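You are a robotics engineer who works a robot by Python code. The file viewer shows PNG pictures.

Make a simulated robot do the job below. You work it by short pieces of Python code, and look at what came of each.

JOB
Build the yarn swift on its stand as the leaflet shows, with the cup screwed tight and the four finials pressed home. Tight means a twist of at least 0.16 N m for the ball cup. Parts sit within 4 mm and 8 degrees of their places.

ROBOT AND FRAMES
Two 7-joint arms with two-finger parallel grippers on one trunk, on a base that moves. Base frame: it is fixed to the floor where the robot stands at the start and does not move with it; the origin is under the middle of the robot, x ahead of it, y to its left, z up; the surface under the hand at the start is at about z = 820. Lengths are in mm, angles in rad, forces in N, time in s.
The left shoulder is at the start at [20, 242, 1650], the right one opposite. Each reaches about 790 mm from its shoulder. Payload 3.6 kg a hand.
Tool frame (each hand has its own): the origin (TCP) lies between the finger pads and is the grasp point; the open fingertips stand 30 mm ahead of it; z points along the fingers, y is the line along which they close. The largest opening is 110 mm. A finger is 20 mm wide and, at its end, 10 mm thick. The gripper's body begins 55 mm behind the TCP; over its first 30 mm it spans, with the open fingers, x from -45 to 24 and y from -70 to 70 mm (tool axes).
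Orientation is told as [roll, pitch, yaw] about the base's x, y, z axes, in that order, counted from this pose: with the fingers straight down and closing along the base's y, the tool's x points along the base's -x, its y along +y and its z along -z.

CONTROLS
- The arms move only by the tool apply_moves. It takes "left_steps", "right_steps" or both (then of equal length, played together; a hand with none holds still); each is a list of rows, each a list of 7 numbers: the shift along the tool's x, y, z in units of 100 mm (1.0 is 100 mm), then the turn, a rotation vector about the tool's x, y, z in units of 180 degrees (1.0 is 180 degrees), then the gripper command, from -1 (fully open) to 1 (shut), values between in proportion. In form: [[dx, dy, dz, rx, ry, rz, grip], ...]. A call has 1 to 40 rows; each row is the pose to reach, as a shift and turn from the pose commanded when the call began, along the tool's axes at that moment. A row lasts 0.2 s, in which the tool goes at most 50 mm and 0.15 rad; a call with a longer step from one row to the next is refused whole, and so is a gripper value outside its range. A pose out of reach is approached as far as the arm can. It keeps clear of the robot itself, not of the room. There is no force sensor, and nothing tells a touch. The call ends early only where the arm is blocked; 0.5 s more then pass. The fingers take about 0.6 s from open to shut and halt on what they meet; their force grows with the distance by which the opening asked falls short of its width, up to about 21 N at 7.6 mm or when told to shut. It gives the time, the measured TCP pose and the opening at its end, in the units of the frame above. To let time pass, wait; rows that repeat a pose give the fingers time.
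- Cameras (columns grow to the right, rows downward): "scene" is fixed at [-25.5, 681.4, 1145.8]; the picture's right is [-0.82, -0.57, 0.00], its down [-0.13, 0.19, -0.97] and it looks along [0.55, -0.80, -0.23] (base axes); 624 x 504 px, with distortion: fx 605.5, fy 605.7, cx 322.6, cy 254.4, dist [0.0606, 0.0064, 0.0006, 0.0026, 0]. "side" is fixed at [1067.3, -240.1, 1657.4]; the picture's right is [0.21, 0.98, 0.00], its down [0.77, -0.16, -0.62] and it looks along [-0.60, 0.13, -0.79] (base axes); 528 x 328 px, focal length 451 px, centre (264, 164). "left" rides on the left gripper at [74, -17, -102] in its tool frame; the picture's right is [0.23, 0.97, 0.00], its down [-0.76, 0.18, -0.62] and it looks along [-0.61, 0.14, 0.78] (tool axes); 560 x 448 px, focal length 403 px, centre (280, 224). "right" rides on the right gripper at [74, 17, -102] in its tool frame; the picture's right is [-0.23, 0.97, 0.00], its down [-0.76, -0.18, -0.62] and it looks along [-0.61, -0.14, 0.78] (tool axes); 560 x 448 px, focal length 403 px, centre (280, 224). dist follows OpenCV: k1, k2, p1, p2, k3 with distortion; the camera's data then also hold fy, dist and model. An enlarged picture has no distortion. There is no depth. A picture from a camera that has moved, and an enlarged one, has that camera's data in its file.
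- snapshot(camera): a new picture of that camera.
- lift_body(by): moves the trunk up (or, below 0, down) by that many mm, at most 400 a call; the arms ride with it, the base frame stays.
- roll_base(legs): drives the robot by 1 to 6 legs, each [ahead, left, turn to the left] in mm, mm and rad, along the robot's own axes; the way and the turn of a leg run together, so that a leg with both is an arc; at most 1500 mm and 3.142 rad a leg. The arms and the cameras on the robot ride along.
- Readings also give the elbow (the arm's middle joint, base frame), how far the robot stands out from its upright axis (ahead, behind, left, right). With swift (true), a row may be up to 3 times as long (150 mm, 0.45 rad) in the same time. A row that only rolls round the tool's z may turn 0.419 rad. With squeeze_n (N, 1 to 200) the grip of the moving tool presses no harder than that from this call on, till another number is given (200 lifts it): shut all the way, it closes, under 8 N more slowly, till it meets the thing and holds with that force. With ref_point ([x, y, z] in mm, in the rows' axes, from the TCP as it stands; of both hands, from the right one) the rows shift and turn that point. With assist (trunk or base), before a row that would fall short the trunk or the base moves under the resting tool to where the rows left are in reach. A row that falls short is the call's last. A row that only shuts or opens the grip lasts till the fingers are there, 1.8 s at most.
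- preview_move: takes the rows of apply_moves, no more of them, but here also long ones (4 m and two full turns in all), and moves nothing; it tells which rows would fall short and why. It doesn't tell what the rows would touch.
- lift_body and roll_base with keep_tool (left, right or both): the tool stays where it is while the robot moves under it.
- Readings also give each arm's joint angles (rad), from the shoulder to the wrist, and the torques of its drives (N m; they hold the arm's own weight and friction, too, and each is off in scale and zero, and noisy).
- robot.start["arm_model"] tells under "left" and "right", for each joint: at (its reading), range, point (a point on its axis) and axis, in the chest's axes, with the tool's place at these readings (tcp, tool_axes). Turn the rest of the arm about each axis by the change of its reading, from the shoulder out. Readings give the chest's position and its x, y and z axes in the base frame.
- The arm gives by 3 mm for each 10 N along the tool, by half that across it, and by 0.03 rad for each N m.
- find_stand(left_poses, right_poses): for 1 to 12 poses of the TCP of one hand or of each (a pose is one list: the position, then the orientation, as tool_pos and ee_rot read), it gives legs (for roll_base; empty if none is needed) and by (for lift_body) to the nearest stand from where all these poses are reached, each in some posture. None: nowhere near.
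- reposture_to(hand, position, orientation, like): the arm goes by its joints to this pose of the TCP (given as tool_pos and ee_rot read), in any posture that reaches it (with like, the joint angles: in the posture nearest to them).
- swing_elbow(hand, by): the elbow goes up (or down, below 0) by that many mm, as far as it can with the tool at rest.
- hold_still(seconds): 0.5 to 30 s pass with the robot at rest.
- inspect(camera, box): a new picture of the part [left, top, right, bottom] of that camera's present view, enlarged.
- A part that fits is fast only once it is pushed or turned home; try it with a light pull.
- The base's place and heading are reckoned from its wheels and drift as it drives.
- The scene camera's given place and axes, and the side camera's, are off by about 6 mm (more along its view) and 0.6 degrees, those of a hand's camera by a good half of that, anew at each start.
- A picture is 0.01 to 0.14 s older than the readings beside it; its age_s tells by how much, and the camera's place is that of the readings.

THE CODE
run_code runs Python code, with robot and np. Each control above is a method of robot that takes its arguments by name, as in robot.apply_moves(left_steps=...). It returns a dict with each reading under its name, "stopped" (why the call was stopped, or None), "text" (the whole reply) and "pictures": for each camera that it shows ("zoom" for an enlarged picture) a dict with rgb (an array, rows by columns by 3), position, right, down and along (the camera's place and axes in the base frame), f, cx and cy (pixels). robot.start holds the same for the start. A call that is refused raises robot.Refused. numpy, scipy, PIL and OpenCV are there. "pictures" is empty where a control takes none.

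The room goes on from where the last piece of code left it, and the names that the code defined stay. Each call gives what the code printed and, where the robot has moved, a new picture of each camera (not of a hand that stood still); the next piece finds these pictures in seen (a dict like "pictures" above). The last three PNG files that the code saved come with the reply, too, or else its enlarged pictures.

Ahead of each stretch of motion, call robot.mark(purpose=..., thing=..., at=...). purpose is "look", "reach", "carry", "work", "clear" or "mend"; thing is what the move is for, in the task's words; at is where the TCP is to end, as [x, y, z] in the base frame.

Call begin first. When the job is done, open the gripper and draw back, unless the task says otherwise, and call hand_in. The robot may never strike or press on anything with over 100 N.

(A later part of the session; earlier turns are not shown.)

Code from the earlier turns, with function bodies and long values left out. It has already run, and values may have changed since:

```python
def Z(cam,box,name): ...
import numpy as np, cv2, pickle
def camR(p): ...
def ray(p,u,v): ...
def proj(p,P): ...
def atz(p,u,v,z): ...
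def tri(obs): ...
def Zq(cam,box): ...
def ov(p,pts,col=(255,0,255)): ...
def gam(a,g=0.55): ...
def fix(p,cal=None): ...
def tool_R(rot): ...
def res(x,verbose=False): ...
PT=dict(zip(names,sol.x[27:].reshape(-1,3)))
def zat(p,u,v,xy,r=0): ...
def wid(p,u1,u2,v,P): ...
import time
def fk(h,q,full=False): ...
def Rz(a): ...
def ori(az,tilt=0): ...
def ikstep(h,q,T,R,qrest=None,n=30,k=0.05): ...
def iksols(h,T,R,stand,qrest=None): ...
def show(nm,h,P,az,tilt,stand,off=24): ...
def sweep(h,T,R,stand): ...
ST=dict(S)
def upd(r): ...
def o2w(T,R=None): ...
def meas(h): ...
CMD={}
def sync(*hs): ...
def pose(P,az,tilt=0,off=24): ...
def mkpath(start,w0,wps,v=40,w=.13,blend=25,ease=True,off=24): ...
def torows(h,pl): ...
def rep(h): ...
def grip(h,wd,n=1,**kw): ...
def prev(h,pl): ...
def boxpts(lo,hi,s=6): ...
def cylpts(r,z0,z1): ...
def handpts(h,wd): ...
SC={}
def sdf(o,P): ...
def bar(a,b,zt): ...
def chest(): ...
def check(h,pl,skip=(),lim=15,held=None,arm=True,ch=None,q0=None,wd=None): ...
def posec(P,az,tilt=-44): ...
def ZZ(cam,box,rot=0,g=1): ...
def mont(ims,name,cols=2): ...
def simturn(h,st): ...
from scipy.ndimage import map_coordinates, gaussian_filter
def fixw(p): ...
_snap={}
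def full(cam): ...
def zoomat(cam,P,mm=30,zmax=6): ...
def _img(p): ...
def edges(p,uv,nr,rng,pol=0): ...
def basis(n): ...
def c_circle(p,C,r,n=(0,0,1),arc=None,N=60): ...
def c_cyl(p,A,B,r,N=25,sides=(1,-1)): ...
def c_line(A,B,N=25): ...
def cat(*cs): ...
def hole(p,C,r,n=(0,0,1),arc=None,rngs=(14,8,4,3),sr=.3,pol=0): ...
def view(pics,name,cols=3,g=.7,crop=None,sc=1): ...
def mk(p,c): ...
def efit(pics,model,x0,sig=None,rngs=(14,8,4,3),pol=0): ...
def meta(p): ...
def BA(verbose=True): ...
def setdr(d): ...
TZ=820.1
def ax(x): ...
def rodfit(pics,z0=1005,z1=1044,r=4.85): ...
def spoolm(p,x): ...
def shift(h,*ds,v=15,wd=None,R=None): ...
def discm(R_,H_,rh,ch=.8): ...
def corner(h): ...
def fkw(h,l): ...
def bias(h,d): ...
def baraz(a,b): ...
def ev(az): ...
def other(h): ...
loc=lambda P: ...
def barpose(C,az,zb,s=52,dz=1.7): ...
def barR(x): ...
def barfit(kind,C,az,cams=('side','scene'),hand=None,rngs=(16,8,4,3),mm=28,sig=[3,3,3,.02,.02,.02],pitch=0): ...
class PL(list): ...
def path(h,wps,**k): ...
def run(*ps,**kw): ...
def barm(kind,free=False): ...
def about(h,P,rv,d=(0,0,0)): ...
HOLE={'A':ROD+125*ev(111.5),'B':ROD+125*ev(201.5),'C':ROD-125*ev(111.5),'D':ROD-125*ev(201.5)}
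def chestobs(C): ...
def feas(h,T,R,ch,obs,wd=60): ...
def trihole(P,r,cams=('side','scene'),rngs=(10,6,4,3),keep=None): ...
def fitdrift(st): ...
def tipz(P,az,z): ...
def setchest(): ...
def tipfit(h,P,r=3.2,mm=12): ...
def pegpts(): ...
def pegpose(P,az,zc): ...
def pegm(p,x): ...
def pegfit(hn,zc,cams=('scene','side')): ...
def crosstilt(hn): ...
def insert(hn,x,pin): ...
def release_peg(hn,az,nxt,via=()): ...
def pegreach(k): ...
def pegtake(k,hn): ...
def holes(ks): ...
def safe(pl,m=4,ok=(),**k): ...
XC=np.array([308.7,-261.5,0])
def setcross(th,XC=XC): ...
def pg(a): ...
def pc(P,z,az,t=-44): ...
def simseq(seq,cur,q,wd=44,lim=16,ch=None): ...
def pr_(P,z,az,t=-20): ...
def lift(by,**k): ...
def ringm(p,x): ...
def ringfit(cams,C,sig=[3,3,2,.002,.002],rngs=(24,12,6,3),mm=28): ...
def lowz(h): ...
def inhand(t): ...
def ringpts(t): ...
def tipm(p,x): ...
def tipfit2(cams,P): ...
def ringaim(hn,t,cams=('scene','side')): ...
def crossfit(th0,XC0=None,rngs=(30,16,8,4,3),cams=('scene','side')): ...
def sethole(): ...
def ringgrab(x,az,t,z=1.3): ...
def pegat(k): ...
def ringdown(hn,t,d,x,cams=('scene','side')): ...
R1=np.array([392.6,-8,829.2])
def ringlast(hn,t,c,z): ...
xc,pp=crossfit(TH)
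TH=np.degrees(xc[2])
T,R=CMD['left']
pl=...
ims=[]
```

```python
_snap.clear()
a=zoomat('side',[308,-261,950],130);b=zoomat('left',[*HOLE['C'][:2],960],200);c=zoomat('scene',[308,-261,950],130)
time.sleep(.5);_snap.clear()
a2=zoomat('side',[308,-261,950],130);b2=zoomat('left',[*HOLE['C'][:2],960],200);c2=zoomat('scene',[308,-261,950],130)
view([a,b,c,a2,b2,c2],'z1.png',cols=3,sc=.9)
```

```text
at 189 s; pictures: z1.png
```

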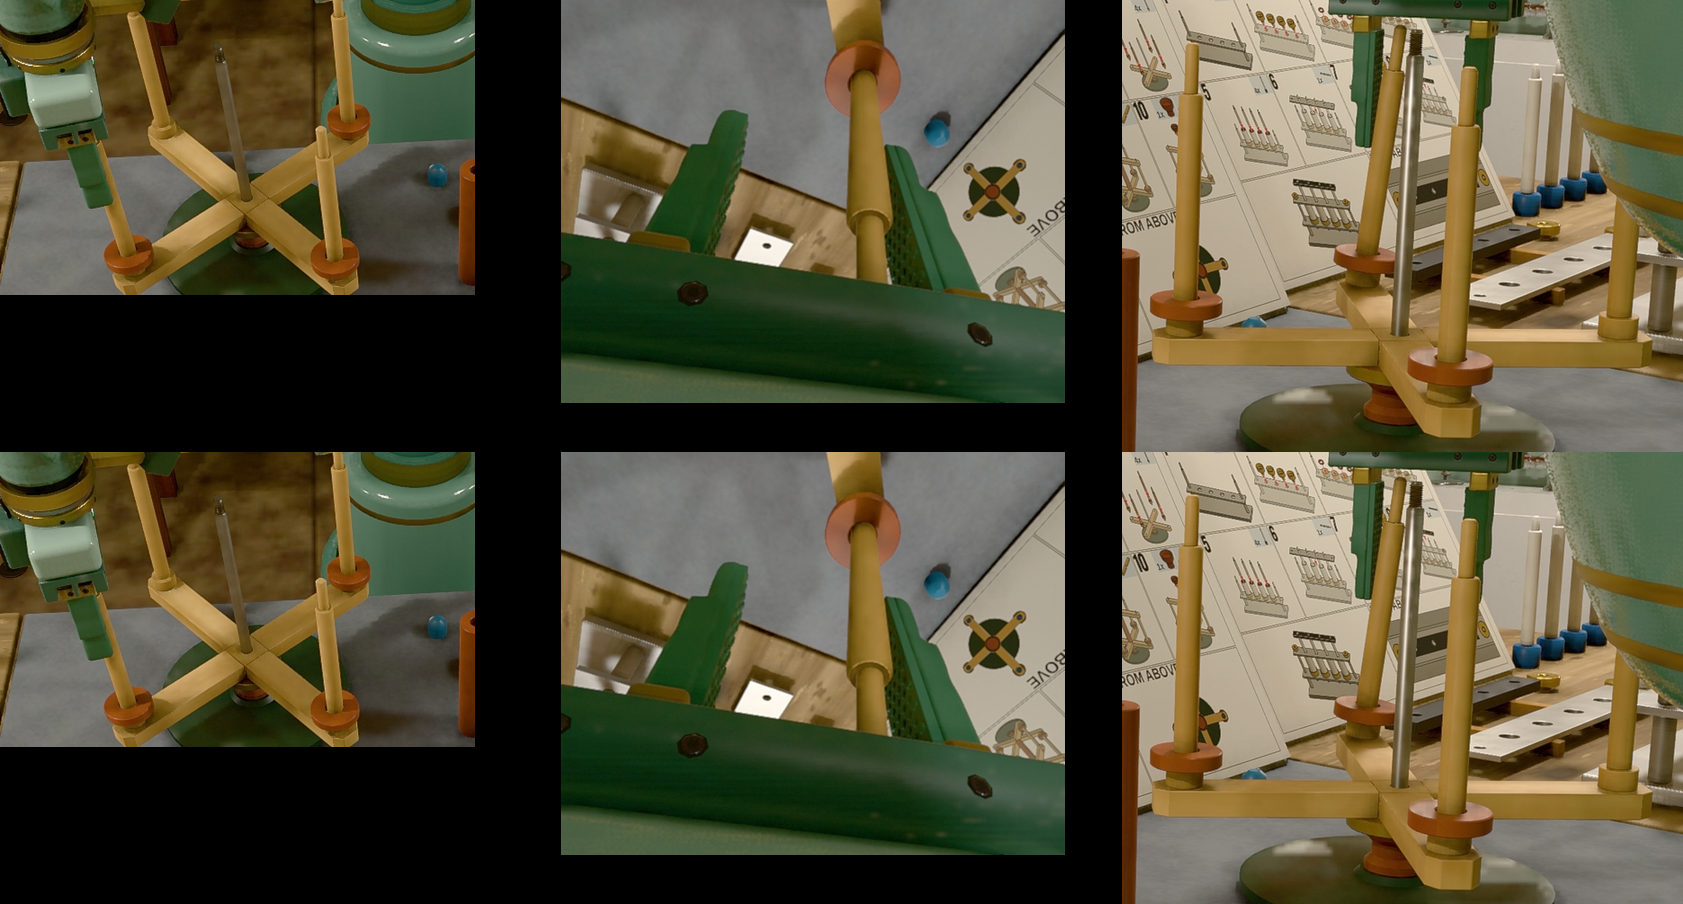

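```python
XC[:2]=[308.4,-261.4]
best=None
xc,pp=crossfit(33,rngs=(40,24,12,6,3));TH=np.degrees(xc[2]);sethole()
for k in 'ABCD':
    x,pin,pp_=pegfit(k,886);HOLE[k][:2]=x[:2]
print({k:np.degrees(np.arctan2(*(HOLE[k]-XC)[1::-1])).round(1) for k in HOLE})
crosstilt('D');crosstilt('A');rep('left')
view(pp,'z1.png',cols=4,sc=.6)
# simulate
q=np.array(ST['left_joint angles']);a0=TH-90;a1=50
cur=tipz(pg(a0),95,986)
for s in np.linspace(0,1,6)[1:]:
    a=a0+(a1-a0)*s;setcross(a,XC);cur,q=simseq([('drag',[tipz(pg(a),95,986)],{'skip':('pg0',),'wd':14})],cur,q,lim=20)
Bp=pg(a1-90)
seq=[('out',[tipz(pg(a1)+25*ev(95),95,1040),pc([420,-50],1030,75,-20),pc(R1+[8,8,0],900,48),pc(R1,821.5,48)],{'wd':56}),
('r1',[pc(R1+[8,8,0],900,48),pc([470,-30],1020,48),pc([480,-200],1085,48),pc(Bp+[8,8,0],1085,48),pc(Bp,1066,48)]),('down',[pc(Bp,899,48)]),
('out',[pc(Bp+40*ev(48),915,48),pc([480,-250],1060,60,-30),tipz([440,-110],90,1060),tipz(PT['tube'],90,980)],{'wd':56})]
cur,q=simseq(seq,cur,q,lim=20)
```

```text
cross [ 308.65 -261.05] 31.761114322427005 [0.05, 0.0, 0.95, 1.0, 0.63, 0.33, 0.2, 0.83]
peg [ 242.72 -154.76  886.59] [0.04 0.21] [0.6, 0.7, 0.7, 0.74] pin-hole [  0.11   0.31 -13.41]
peg [ 202.9  -329.26  885.92] [0.01 0.08] [0.71, 0.77, 0.9, 0.95] pin-hole [  0.77  -2.08 -14.08]
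peg [ 372.56 -368.08  887.05] [-1.23 -0.1 ] [0.4, 0.48, 0.74, 0.73] pin-hole [ -1.34  -0.37 -12.95]
peg [ 412.69 -193.58  884.78] [ 0.31 -0.04] [0.54, 0.6, 0.76, 0.75] pin-hole [ -2.07   2.04 -15.22]
{'A': np.float64(121.6), 'B': np.float64(-147.3), 'C': np.float64(-59.0), 'D': np.float64(33.0)}
bar [ 308.18 -261.47  870.49] [32.8   0.05 -0.37] [0.44, 0.6, 0.38, 0.23, 0.39, 0.24]
bar [ 308.09 -261.43  870.32] [121.92   0.28  -0.25] [0.38, 0.57, 0.37, 0.48, 0.56, 0.5]
left t=170.6 T [ 343.52 -379.11 1005.7 ] err [-2.19  0.53  1.4 ] rot [-0.23 -0.02  0.11] w 54.5 
  q [ 0.9   0.04 -1.03  1.14  1.4  -2.    0.87] el [ 361.  -89. 1199.] chest [   9.  -48. 1389.] tq [14.09 -2.42  5.28  4.46  0.02 -0.04 -0.18]
drag left 2 rows; body-pg0 17@0
  qmin [ 0.88  0.17 -0.99  1.22  1.46 -2.06  0.82] qmax [ 0.89  0.23 -0.97  1.27  1.48 -2.05  0.83]
drag left 2 rows; body-pg0 17@0
  qmin [ 0.82  0.3  -0.96  1.35  1.51 -2.09  0.83] qmax [ 0.85  0.37 -0.95  1.43  1.53 -2.07  0.83]
drag left 2 rows; body-pg0 17@0
  qmin [ 0.75  0.44 -0.94  1.53  1.55 -2.1   0.86] qmax [ 0.79  0.51 -0.93  1.62  1.57 -2.1   0.88]
drag left 2 rows; body-pg0 17@0
  qmin [ 0.67  0.57 -0.93  1.72  1.59 -2.11  0.92] qmax [ 0.71  0.63 -0.93  1.81  1.6  -2.11  0.95]
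drag left 2 rows; body-pg0 17@0
  qmin [ 0.59  0.68 -0.95  1.91  1.59 -2.11  1.01] qmax [ 0.63  0.72 -0.94  2.    1.6  -2.11  1.06]
out left 13 rows; fing-ring1 7@12; fing-D1 8@12; fing-U2 14@12; fing-tube 15@12
  qmin [-0.33  0.76 -0.95  1.4   1.46 -2.17 -1.63] qmax [ 0.65  1.43 -0.39  2.33  2.18 -0.74  1.17]
r1 left 16 rows; fing-ring1 14@0; fing-tube 18@0; fing-pg3 19@15
  qmin [-0.3   0.54 -0.79  1.49  1.88 -1.53 -1.59] qmax [ 0.79  1.37 -0.3   1.8   2.42 -1.   -0.46]
down left 6 rows; body-pg3 13@3; fing-X2 13@5; fing-pg3 15@0
  qmin [ 0.63  0.33 -0.78  0.99  1.76 -1.45 -1.03] qmax [ 0.75  0.53 -0.74  1.47  1.86 -1.27 -0.53]
out left 15 rows; fing-pg0 20@9
  qmin [ 0.57  0.38 -1.13  1.04  1.46 -1.93 -1.02] qmax [ 0.83  1.1  -0.72  2.24  1.81 -1.3   0.88]
at 189 s; pictures: z1.png
```

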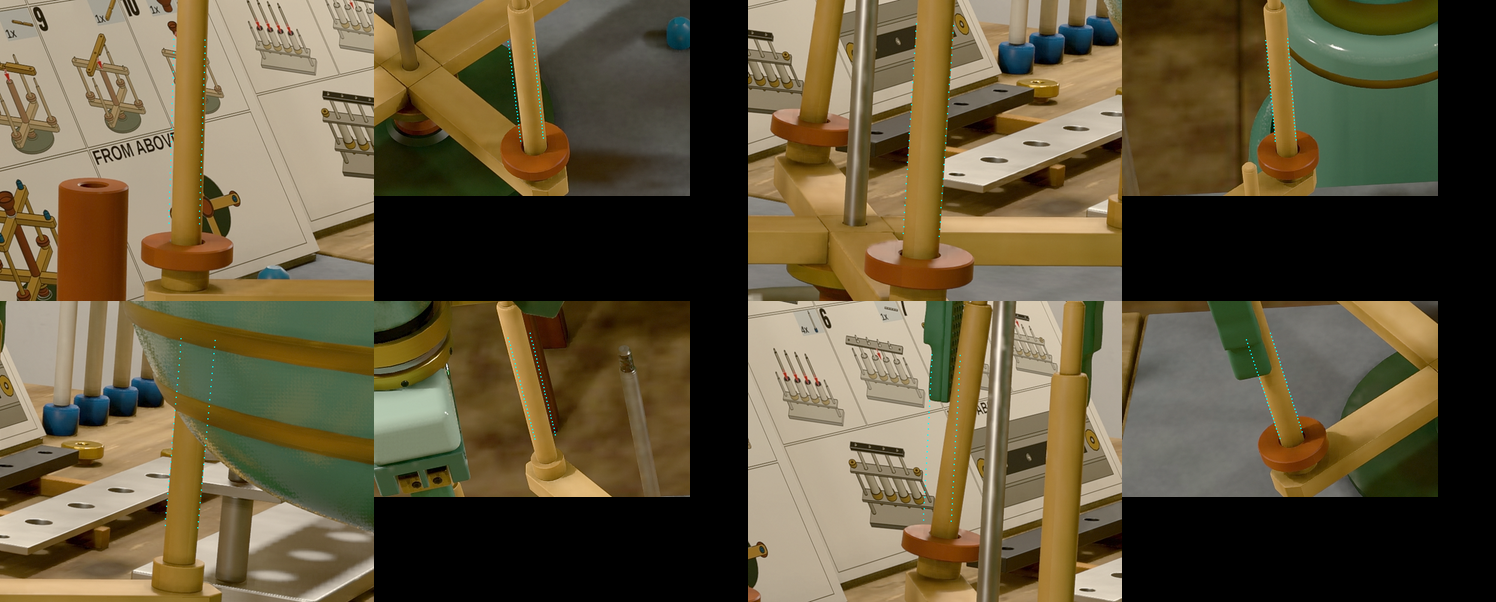

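```python
XC[:2]=[308.3,-261.4];aC=301.9;Cb=pg(aC)
robot.mark(purpose='mend',thing='leaning peg',at=[*Cb[:2].round().tolist(),1012])
T,R=CMD['left'];m=meas('left')[0];d=Cb[:2]-(.6*m[:2]+.4*T[:2]);print(d)
run(path('left',[(T+[16,5,0],R,54,2.5),(T+[d[0],d[1],8],R,40,7)],blend=2))
time.sleep(.5);_snap.clear()
x,pin,pp=pegfit('C',886)
p=zoomat('left',[*Cb[:2],1000],40);xt,qt=efit([p],lambda p,y:cat(c_cyl(p,[*y[:2],960],[*y[:2],1020],6.93,20),c_circle(p,[*y[:2],1025.5],7,arc=(-70,70),N=20)),Cb[:2],[3,3],(24,12,6,3));print(xt,qt,meas('left')[0])
view([p,zoomat('scene',[308,-261,950],130)],'z1.png')
```

```text
[29.96 11.8 ]
left t=191.3 T [ 376.78 -367.13 1012.6 ] err [1.11 0.71 0.3 ] rot [-0.23  0.04  0.11] w 40.2 
  q [ 0.91  0.11 -1.    1.16  1.43 -2.02  0.83] el [ 376.  -73. 1200.] chest [   9.  -48. 1389.] tq [14.52 -1.54  5.4   4.64  0.08 -0.11 -0.2 ]
peg [ 373.1  -368.01  886.08] [0.05 0.  ] [0.8, 0.75, 0.64, 0.65] pin-hole [  0.53   0.07 -13.92]
[ 374.37 -368.72] [0.85] [ 376.78 -367.13 1012.6 ]
at 191 s; pictures: scene, left, side, z1.png
```

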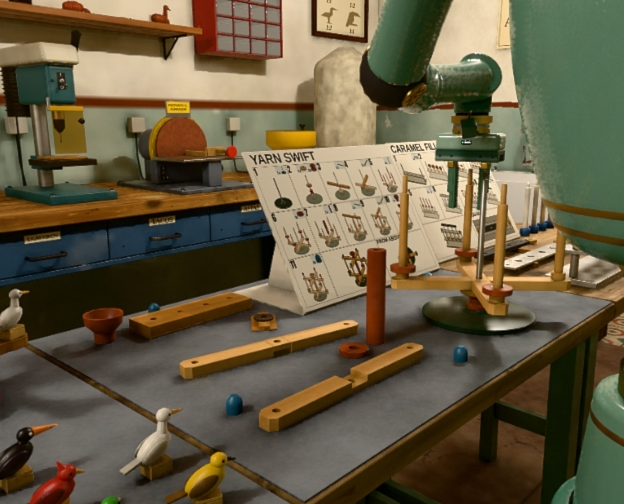

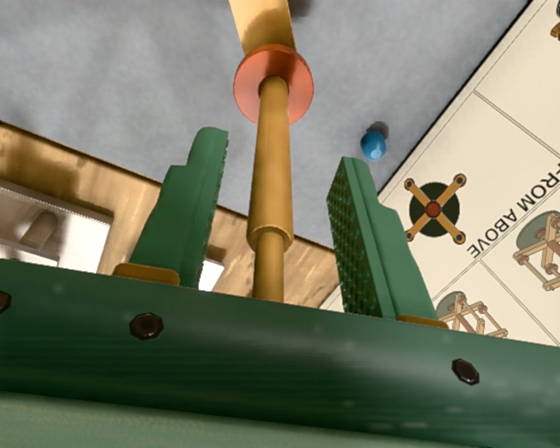

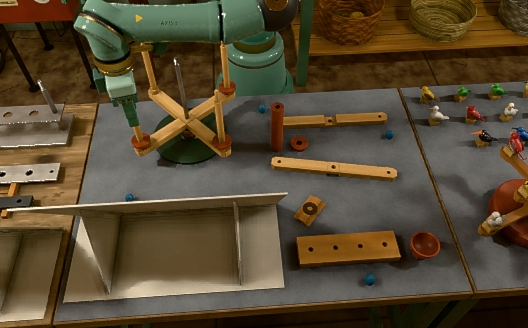

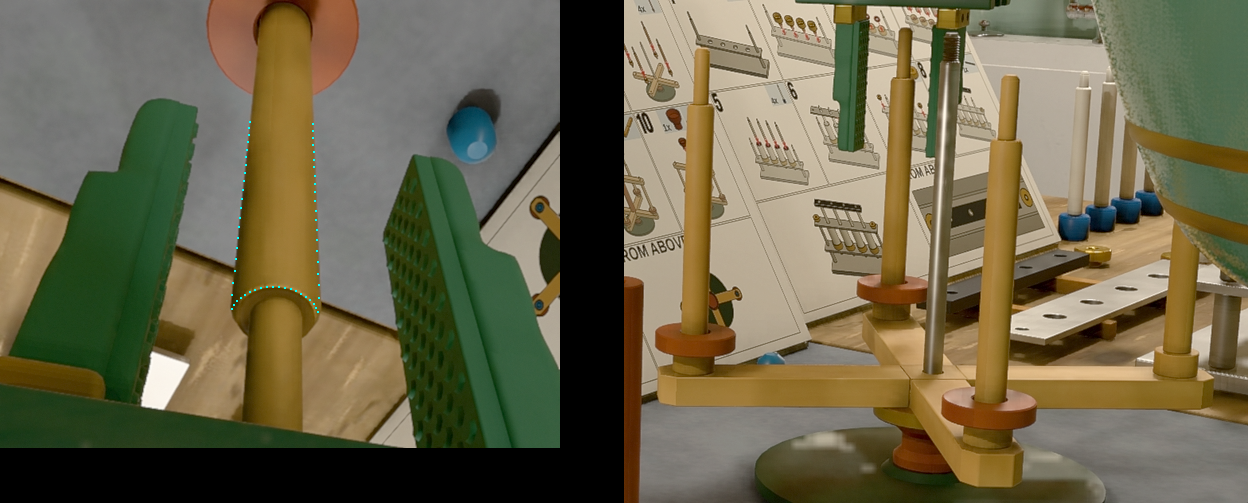

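```python
run(shift('left',[-2.1,-1.3,0],v=2,wd=22),quiet=True)
grip('left',0,squeeze_n=8)
a0=np.degrees(np.arctan2(*(np.array([373.1,-368.0])-XC[:2])[::-1]))%360;a1=410
T,R=CMD['left'];n=20;s=np.linspace(0,1,n+1)[1:];s=.35*s+.65*(3*s**2-2*s**3)
pl=PL([(T+pg(a0+(a1-a0)*u)-pg(a0)+[0,0,2*min(1,u*12)-1.3*max(0,(u-.9)*10)],R,0) for u in s]);pl.h='left'
robot.mark(purpose='work',thing='cross of the swift',at=pl[-1][0].round().tolist())
run(pl)
TH=50.;sethole();xc,pp=crossfit(50,rngs=(30,16,8,4,3));TH=np.degrees(xc[2]);sethole()
for k in 'ABCD':
    x,pin,pp_=pegfit(k,886);HOLE[k][:2]=x[:2]
view([zoomat('scene',[308,-261,950],130),zoomat('side',[308,-261,950],130)],'z1.png')
```

```text
left t=193.0 T [ 372.6  -368.41 1012.7 ] err [-0.96  0.73  0.4 ] rot [-0.23 -0.02 -0.06] w 13.6 
  q [ 0.91  0.1  -1.    1.16  1.43 -2.02  0.83] el [ 373.  -80. 1205.] chest [   9.  -48. 1389.] tq [14.44 -1.43  5.09  4.82  0.01  0.   -0.13]
left t=197.4 T [ 390.17 -165.71 1014.  ] err [1.18 0.86 1.  ] rot [-0.21 -0.19  0.11] w 13.6 
  q [ 0.59  0.72 -0.95  1.99  1.58 -2.09  1.05] el [ 437.  119. 1185.] chest [   9.  -48. 1390.] tq [ 9.21  3.02  5.98  3.95  0.14  0.05 -0.18]
cross [ 308.09 -262.37] 48.572678812786066 [0.72, 0.1, 0.4, 0.35, 0.78, 0.95, 0.23, 1.0]
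peg [ 215.34 -178.2   886.19] [ 0.33 -1.3 ] [0.62, 0.69, 0.46, 0.45] pin-hole [  0.68   0.81 -13.8 ]
peg [ 225.89 -355.57  886.19] [0.   0.17] [0.67, 0.75, 0.76, 0.73] pin-hole [  0.3   -0.48 -13.81]
peg [ 400.94 -345.29  885.73] [0.03 0.05] [0.79, 0.85, 0.95, 0.95] pin-hole [ -1.09  -1.2  -14.27]
peg [ 389.96 -167.21  886.81] [-0.29  1.01] [0.6, 0.69, 0.7, 0.75] pin-hole [ -0.97   0.22 -13.19]
at 202 s; pictures: scene, left, side, z1.png
```

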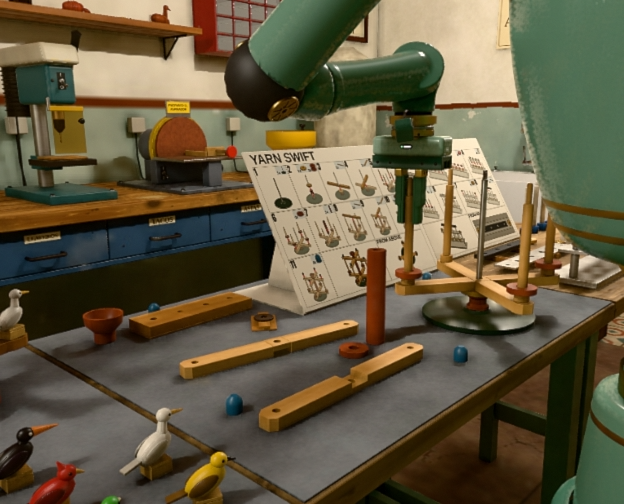

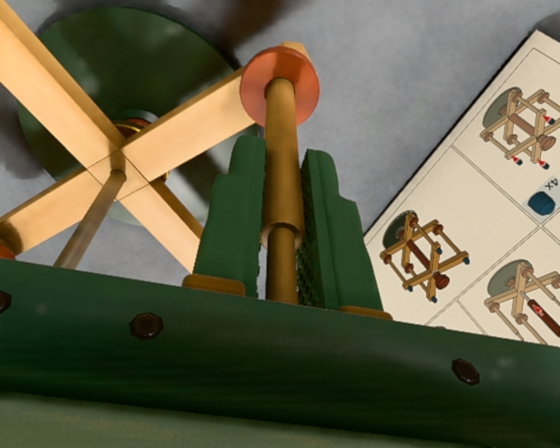

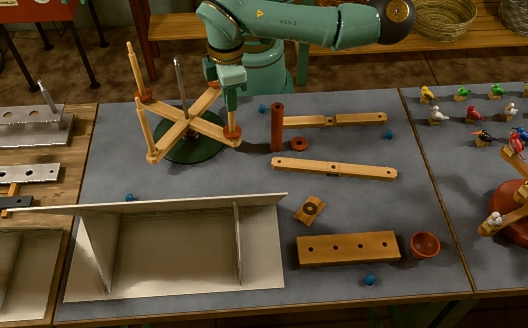

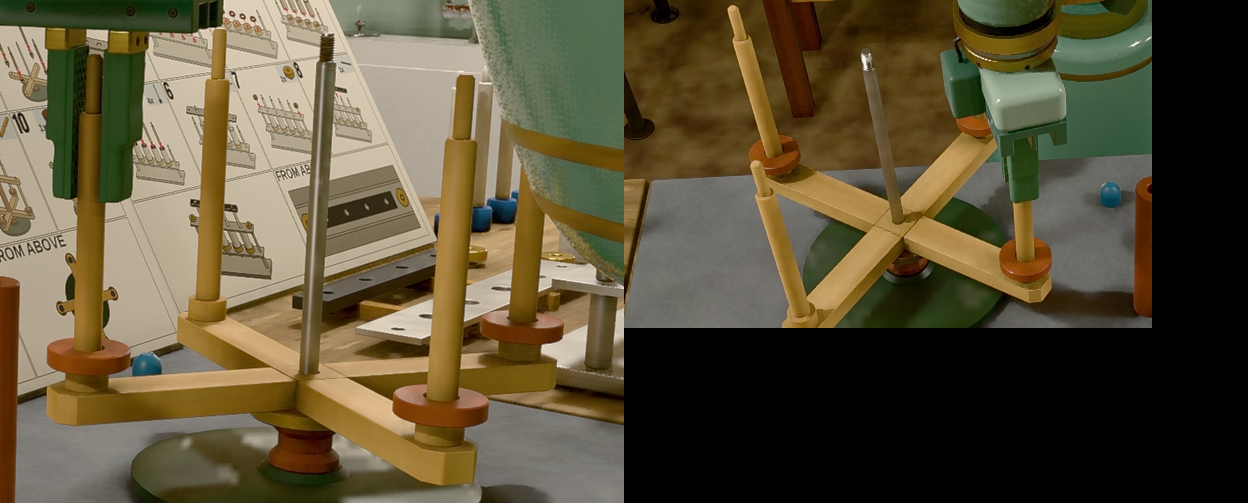

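```python
T,R=CMD['left'];robot.mark(purpose='clear',thing='peg',at=[390,-140,1070])
run(left=[(T+[0,-1,-.8],R,0),(T+[0,-1.2,-.8],R,18),(T+[0,-1.2,-.8],R,30),(T+[0,-1.2,-.8],R,44)],quiet=True,squeeze_n=200)
pl=path('left',[(*tipz(HOLE['D']+28*ev(95),95,1040),52),(*pc([420,-50],1030,75,-20),58),(*pc(R1+[8,8,0],905,48),58),(*pc(R1,848,48),58)],blend=16)
safe(pl,lim=20)
robot.mark(purpose='reach',thing='ring',at=pc(R1,821,48)[0].round().tolist())
run(pl)
x,q,pp=ringfit(['left'],[*R1[:2],TZ],sig=[3,3,1.5,.002,.002]);print(corner('left'));view(pp,'z1.png')
check('left',path('left',[pc(R1,821,48)]),lim=20)
```

```text
left 13 rows; fing-pg0 14@0; fing-tube 15@12; body-pg0 19@0
  qmin [-0.38  0.74 -0.94  1.52  1.48 -2.2  -1.55] qmax [ 0.65  1.41 -0.31  2.33  2.17 -0.77  1.19]
left t=205.7 T [399.97   1.02 874.8 ] err [-1.76 -1.12 -1.73] rot [-0.4   0.08 -0.19] w 57.8 
  q [-0.21  0.96 -0.46  1.51  2.13 -1.05 -1.58] el [ 370.  282. 1198.] chest [   8.  -48. 1390.] tq [ 2.31  9.74  5.03  3.24  0.42  0.05 -0.13]
ring ['left'] [392.36  -7.93 820.66] [-0.03  0.  ] [0.96]
[390.77  -9.29 846.36]
left 1 rows; fing-table 1@0; fing-D1 7@0; fing-ring1 8@0; fing-U2 14@0; fing-tube 15@0; cam-D1 20@0
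  qmin [-0.17  0.89 -0.48  1.4   2.12 -1.08 -1.63] qmax [-0.17  0.89 -0.48  1.4   2.12 -1.08 -1.63]
at 206 s; pictures: scene, left, side, z1.png
```

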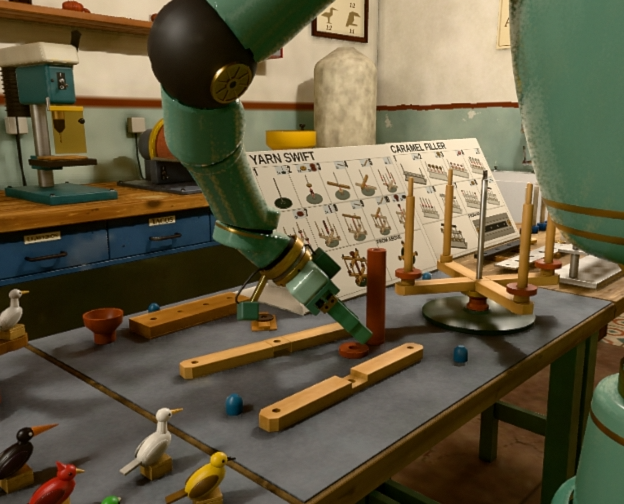

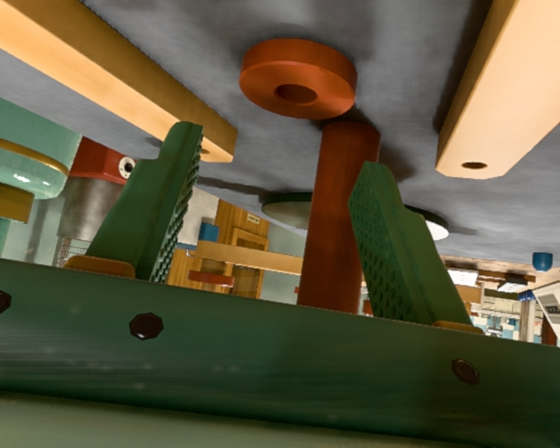

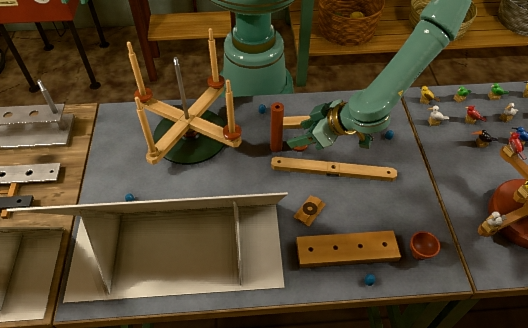

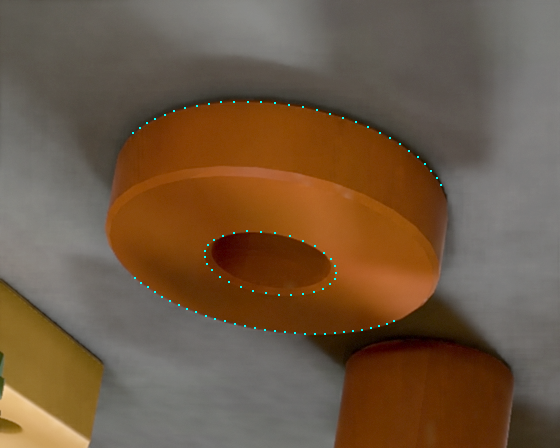

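```python
err=meas('left')[0]-CMD['left'][0];d=np.r_[x[:2],x[2]+.4]-corner('left')+.5*err;print(d)
run(shift('left',d,v=13,wd=54),quiet=True)
x,q,pp=ringfit(['left'],[*R1[:2],TZ],sig=[3,3,1.5,.002,.002]);hh=corner('left')[2]-x[2];print(hh)
if hh>1.6: run(shift('left',[0,0,.5-hh],v=5),quiet=True)
grip('left',0);assert 37<ST['left_grip_width']<43;del SC['ring1']
Bp=HOLE['C'];robot.mark(purpose='carry',thing='ring',at=pc(Bp,899,48)[0].round().tolist())
def ringpts44(): return (cylpts(21,0,9)@ori(0,-44))+[10,0,30]
pl=path('left',[pc(R1+[5,8,0],890,48),pc([470,-30],1020,48),pc([485,-200],1085,48),pc(Bp+[8,8,0],1085,48),pc(Bp,1066,48)],blend=16)
run(safe(pl,held=ringpts44(),lim=20,ok=('table',)))
xh,qh,p2=ringfit(['left'],corner('left'),sig=[3,3,2,.04,.04])
xt,qt,p1=tipfit2(('scene','side'),Bp);x,q,p3=ringfit(('scene','side'),xh[:3],sig=[3,3,2,.01,.01],rngs=(14,8,4,3))
p=zoomat('left',[*Bp[:2],1040],30);xl,ql=efit([p,p1[1]],tipm,xt,[3,3,.7],(14,8,4,3));print('tip by hand+side',xl,ql)
view(p1+p3+[p]+p2,'z1.png',cols=3,sc=.7);print(xt-x[:3],xl-xh[:3])
```

```text
[  0.71   0.8  -26.16]
ring ['left'] [393.1   -8.96 820.45] [-0.02  0.  ] [0.88]
0.7955570237022584
left t=208.0 T [401.8    4.36 849.8 ] err [-0.64  1.42 -0.57] rot [-0.27  0.13 -0.14] w 40.5 
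  q [-0.17  0.89 -0.48  1.4   2.13 -1.09 -1.64] el [ 359.  275. 1182.] chest [   8.  -48. 1390.] tq [ 2.2   8.77  5.14  3.09  0.51  0.01 -0.18]
left 16 rows; fing-table 9@0; held-table 9@0; fing-pg3 12@15; held-pg3 17@15
  qmin [-0.29  0.53 -0.79  1.49  1.87 -1.55 -1.59] qmax [ 0.8   1.36 -0.3   1.79  2.42 -1.02 -0.45]
left t=211.7 T [ 408.61 -333.97 1096.  ] err [-1.47  1.18  1.47] rot [-0.27  0.13 -0.14] w 40.5 
  q [ 0.79  0.54 -0.8   1.51  1.88 -1.46 -0.48] el [ 441.   48. 1203.] chest [   8.  -48. 1390.] tq [12.83  2.46  7.03  4.44  0.43  0.56 -0.13]
ring ['left'] [ 399.03 -345.04 1066.3 ] [0.16 0.36] [0.76]
tip ('scene', 'side') [ 401.15 -345.03 1054.48] [1.0, 0.74]
ring ('scene', 'side') [ 399.81 -342.12 1065.11] [-0.43  0.31] [0.6, 0.32]
tip by hand+side [ 401.04 -345.05 1054.31] [0.5, 0.76]
[  1.33  -2.91 -10.63] [  2.01  -0.01 -11.99]
at 212 s; pictures: scene, left, side, z1.png
```

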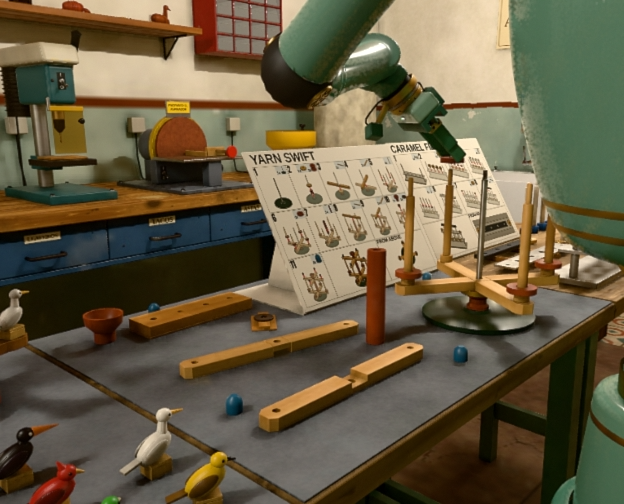

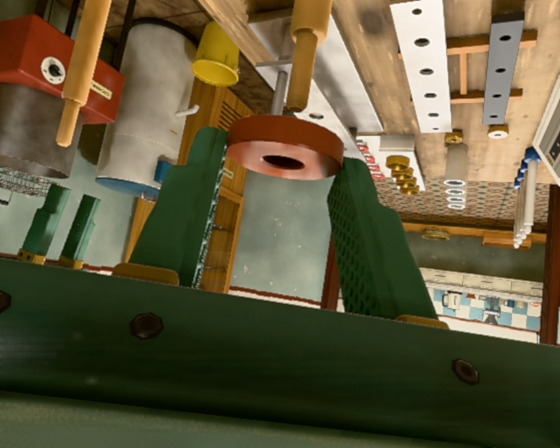

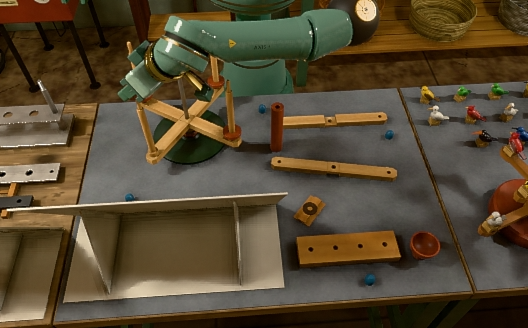

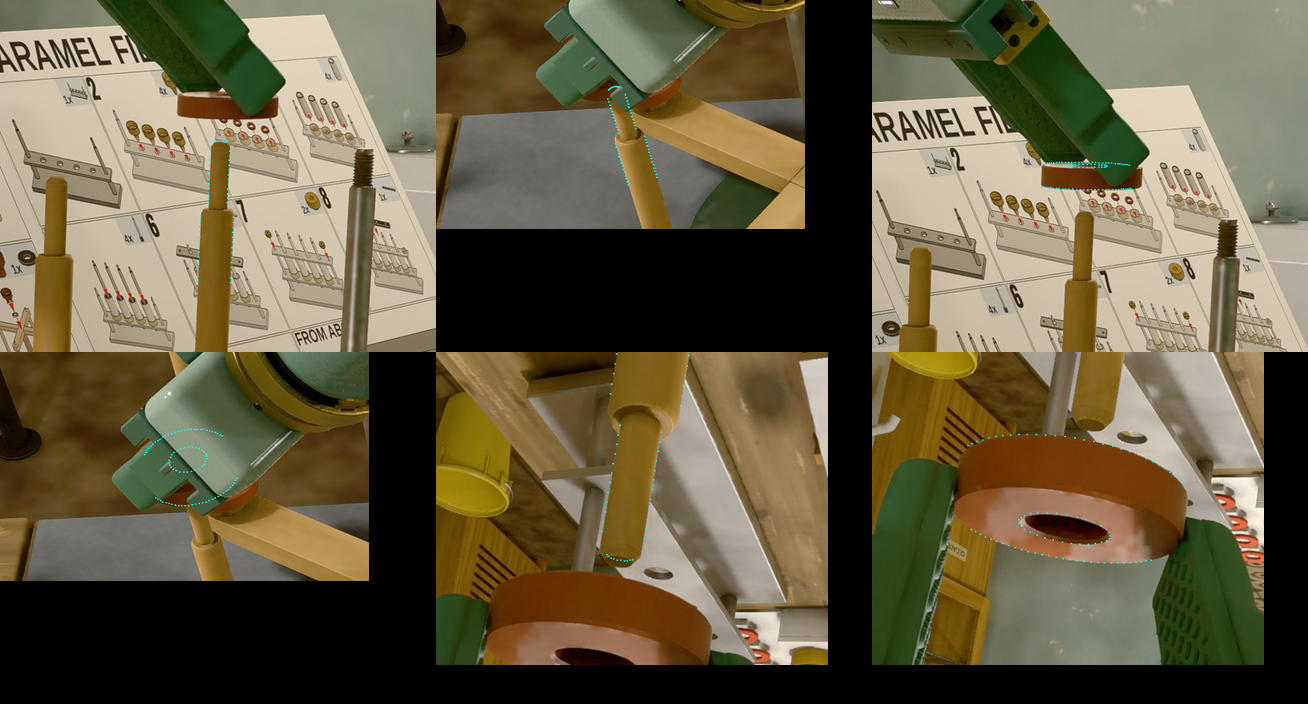

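```python
def rel2(z_tip=1054.4,below=True):
    c=corner('left');pL=zoomat('left',[*c[:2],(c[2]+z_tip)/2-4],34);pC=zoomat('scene',[*c[:2],c[2]],20)
    xr,qr=efit([pL,pC],ringm,[*c,0,0],[3,3,2,.02,.02],(20,10,5,3))
    z0=min(c[2]-8,1046)
    def m(p,y):
        cs=[c_cyl(p,[*y,min(z0-14,1020)-22],[*y,min(z0-14,1020)],6.93,14)]
        cs.append(c_cyl(p,[*y,1030],[*y,1047],4.0,12) if c[2]>1056 else c_cyl(p,[*y,1045],[*y,1051],4.0,8))
        return cat(*cs)
    xt,qt=efit([pL,pC],m,Bp[:2],[3,3],(24,12,6,3));print('ring',xr[:3],np.degrees(xr[3:]),qr,'peg',xt,qt,'d',xt-xr[:2]);view([pL,pC],'z1.png')
    return xt-xr[:2],xr
d,xr=rel2();err=meas('left')[0]-CMD['left'][0];c=d+.3*err[:2]
assert np.abs(d).max()<4
run(shift('left',[*c,-5],[*c,1031-xr[2]],v=14),quiet=True)
d,xr=rel2()
```

```text
ring [ 397.16 -348.01 1065.13] [0.58 1.36] [0.74, 0.51] peg [ 401.08 -345.04] [0.35, 1.0] d [3.92 2.97]
ring [ 403.47 -343.45 1030.13] [ 0.09 -0.19] [0.74, 0.46] peg [ 401.49 -345.91] [0.45, 0.77] d [-1.99 -2.46]
at 213 s; pictures: scene, left, side, z1.png
```

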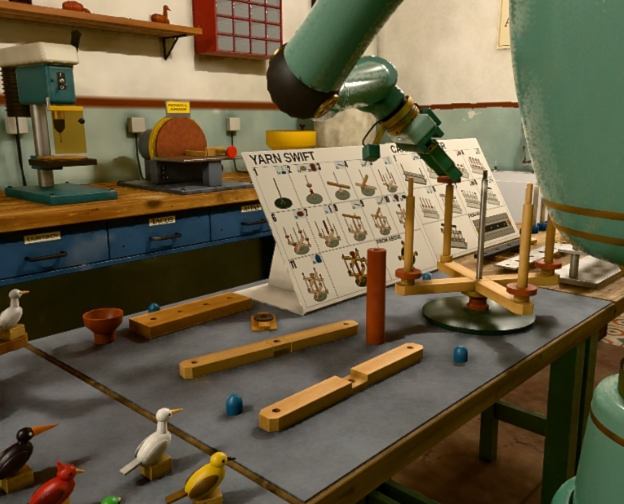

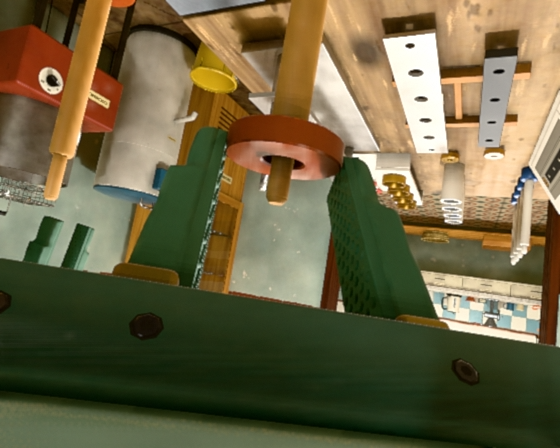

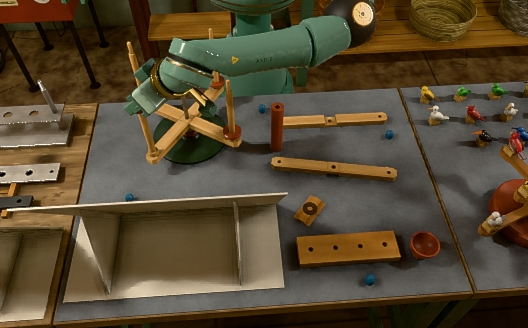

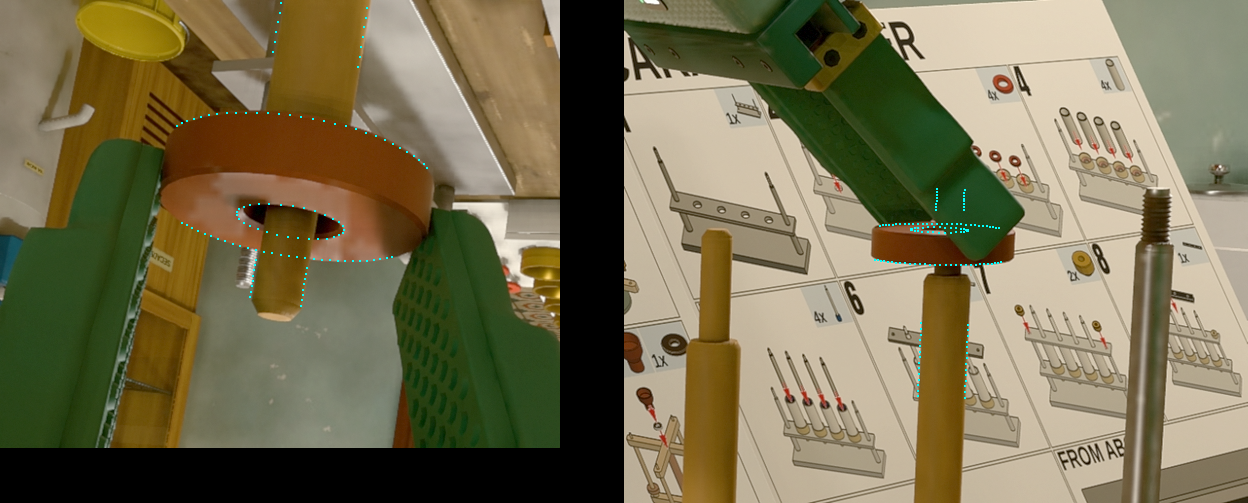

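```python
run(shift('left',[-1.1,-1.25,-1.5],[-1.1,-1.25,-22],v=7),quiet=True)
xh,qh,p2=ringfit(['left'],corner('left'),sig=[3,3,2,.04,.04])
p=zoomat('scene',[*Bp[:2],1030],20);xt,qt=efit([p],lambda p,y:c_cyl(p,[*y,1000],[*y,1005],6.93,8),Bp[:2],[3,3],(14,8,3));print(xt-Bp[:2])
view(p2+[p],'z2.png')
if qh[0]>.5 and np.abs(np.degrees(xh[3:])).max()<3:
    pl=safe(shift('left',[0,0,898.6-(1030.3-22)],v=22),lim=20);run(pl)
    xh,qh,p2=ringfit(['left'],corner('left'),sig=[3,3,2,.04,.04])
    view(p2+[zoomat('scene',[*Bp[:2],900],20)],'z1.png')
```

```text
ring ['left'] [ 401.2  -344.75 1009.88] [0.41 0.14] [0.64]
[0.96 0.21]
left 6 rows; fing-pg3 -7@0; fing-X2 14@5; body-pg3 14@2
  qmin [ 0.64  0.33 -0.79  0.98  1.77 -1.37 -1.03] qmax [ 0.7   0.48 -0.76  1.35  1.81 -1.26 -0.68]
Traceback (most recent call last):
  File "code102", line 7, in <module>
    pl=safe(shift('left',[0,0,898.6-(1030.3-22)],v=22),lim=20);run(pl)
  File "code67", line 6, in safe
    assert not bad,bad
           ^^^^^^^
AssertionError: {('fing', 'pg3'): (np.float64(-6.59168660303328), 0)}
at 214 s; pictures: scene, left, side, z2.png
```

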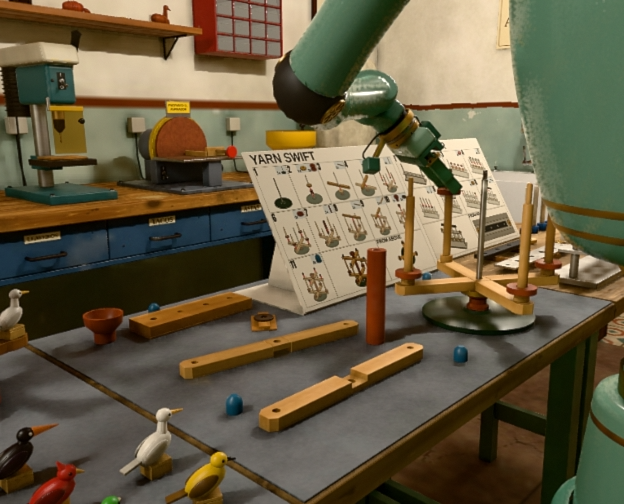

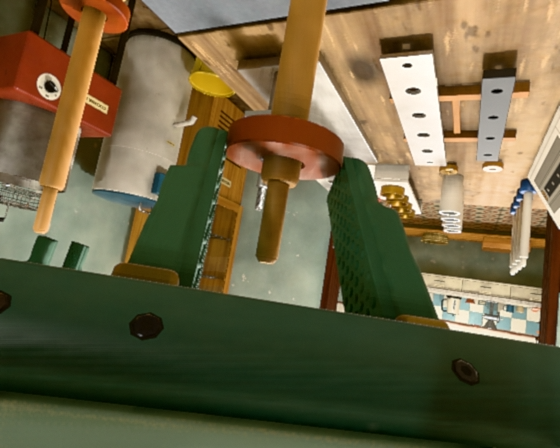

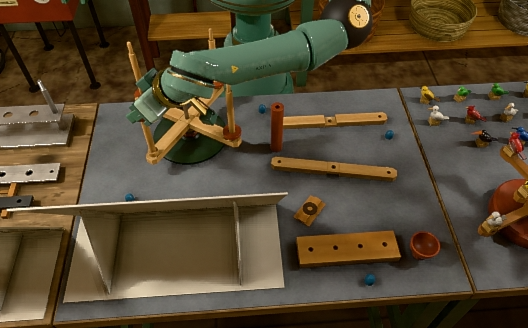

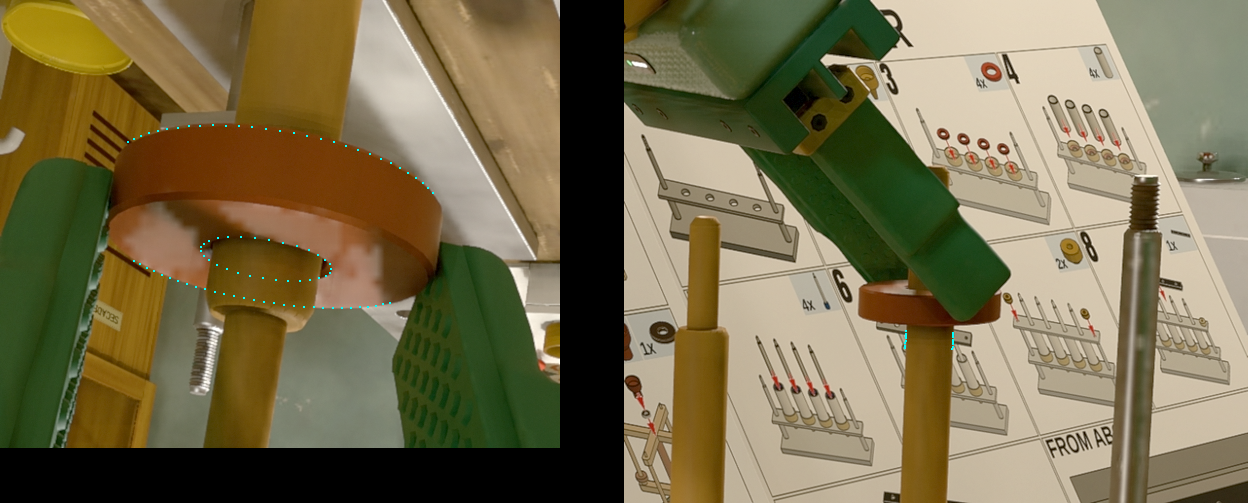

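```python
pl=safe(shift('left',[-1.1,-.5,-30],[-1.2,-.5,898.6-1009],v=22),lim=20,wd=40);run(pl)
xh,qh,p2=ringfit(['left'],corner('left'),sig=[3,3,2,.04,.04])
view(p2+[zoomat('scene',[*Bp[:2],900],20)],'z1.png')
```

```text
left 7 rows; fing-pg3 13@0; body-pg3 13@6; fing-X2 13@6
  qmin [ 0.64  0.32 -0.79  0.98  1.77 -1.38 -1.03] qmax [ 0.7   0.48 -0.76  1.35  1.82 -1.26 -0.67]
left t=216.3 T [ 408.51 -333.97  929.7 ] err [-2.75 -0.4   1.71] rot [-0.24  0.16 -0.18] w 40.5 
  q [ 0.63  0.33 -0.76  1.    1.77 -1.26 -1.03] el [ 388.   16. 1155.] chest [   8.  -48. 1390.] tq [13.24  0.83  4.99  4.73  0.63  0.34 -0.21]
ring ['left'] [ 399.79 -344.46  899.12] [-0.05  0.23] [0.74]
at 216 s; pictures: scene, left, side, z1.png
```

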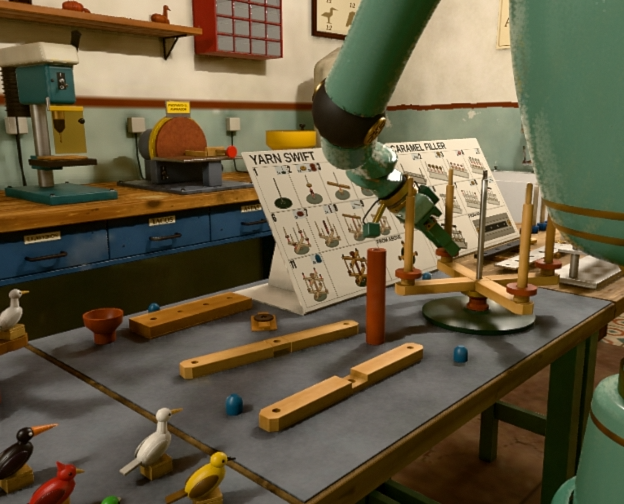

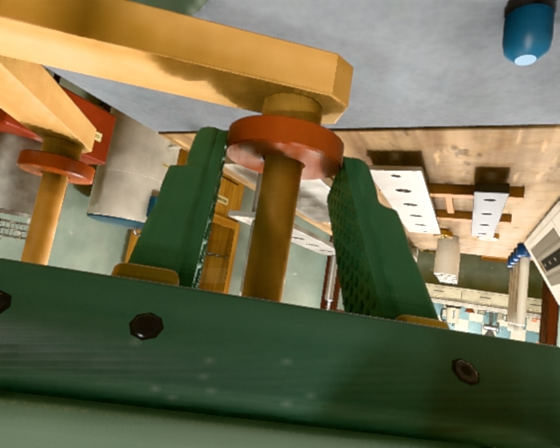

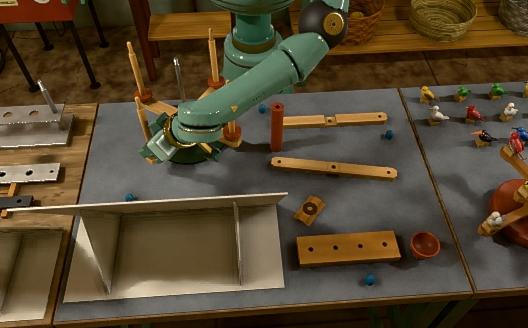

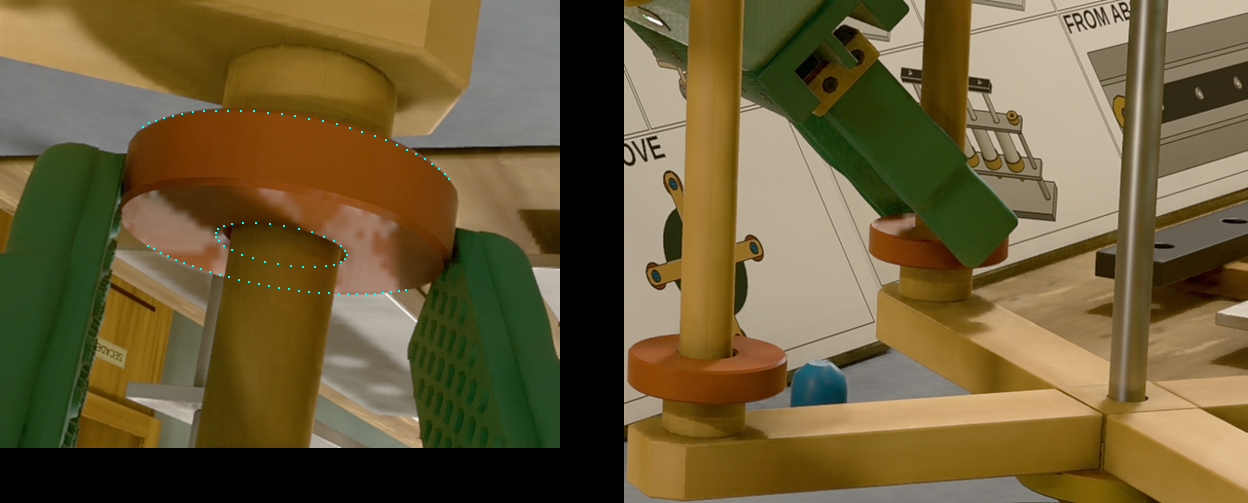

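```python
robot.mark(purpose='clear',thing='ring',at=[450,-290,960])
grip('left',56,quiet=True)
for i in range(4): SC['rg%d'%i]=('cyl',pg(TH+90*i),21,898,907)
TB=PT['tube'].copy();print(TB)
pl=path('left',[(*pc(Bp+42*ev(48),915,48),56),(*pc([485,-255],1050,58,-32),52),(*tipz([470,-110],85,1050),48),(*tipz(TB+[5,0,0],90,1010),46),(*tipz(TB,90,978),46)],blend=16)
safe(pl,lim=20)
robot.mark(purpose='reach',thing='tube',at=tipz(TB,90,922)[0].round().tolist())
run(pl)
p=zoomat('left',TB,20);c,r_,q=hole(p,TB,6.2,rngs=(24,12,6,3));print(c-TB,r_,q,meas('left')[0])
xc,pp=crossfit(TH);TH=np.degrees(xc[2]);sethole()
view([p,zoomat('scene',[308,-261,950],130)],'z1.png')
```

```text
[390.02 -64.29 960.18]
left 15 rows; fing-rg3 7@0; fing-X2 16@0; body-pg3 20@0
  qmin [ 0.58  0.38 -1.15  1.03  1.45 -1.88 -1.02] qmax [ 0.83  1.13 -0.74  2.26  1.82 -1.29  0.88]
left t=220.2 T [ 388.9   -64.32 1007.1 ] err [-1.12 -0.03 -0.9 ] rot [-0.29 -0.34 -0.22] w 46.7 
  q [ 0.58  1.1  -1.16  2.24  1.44 -1.71  0.86] el [ 458.  212. 1255.] chest [   8.  -48. 1390.] tq [ 6.51  6.46  6.04  3.57  0.07  0.04 -0.2 ]
[-1.63 -0.96  0.  ] 6.153909299776224 0.68 [ 388.9   -64.32 1007.1 ]
cross [ 308.93 -261.5 ] 48.32978683679195 [0.1, 0.18, 0.95, 0.0, 0.75, 0.77, 0.47, 1.0]
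at 220 s; pictures: scene, left, side, z1.png
```

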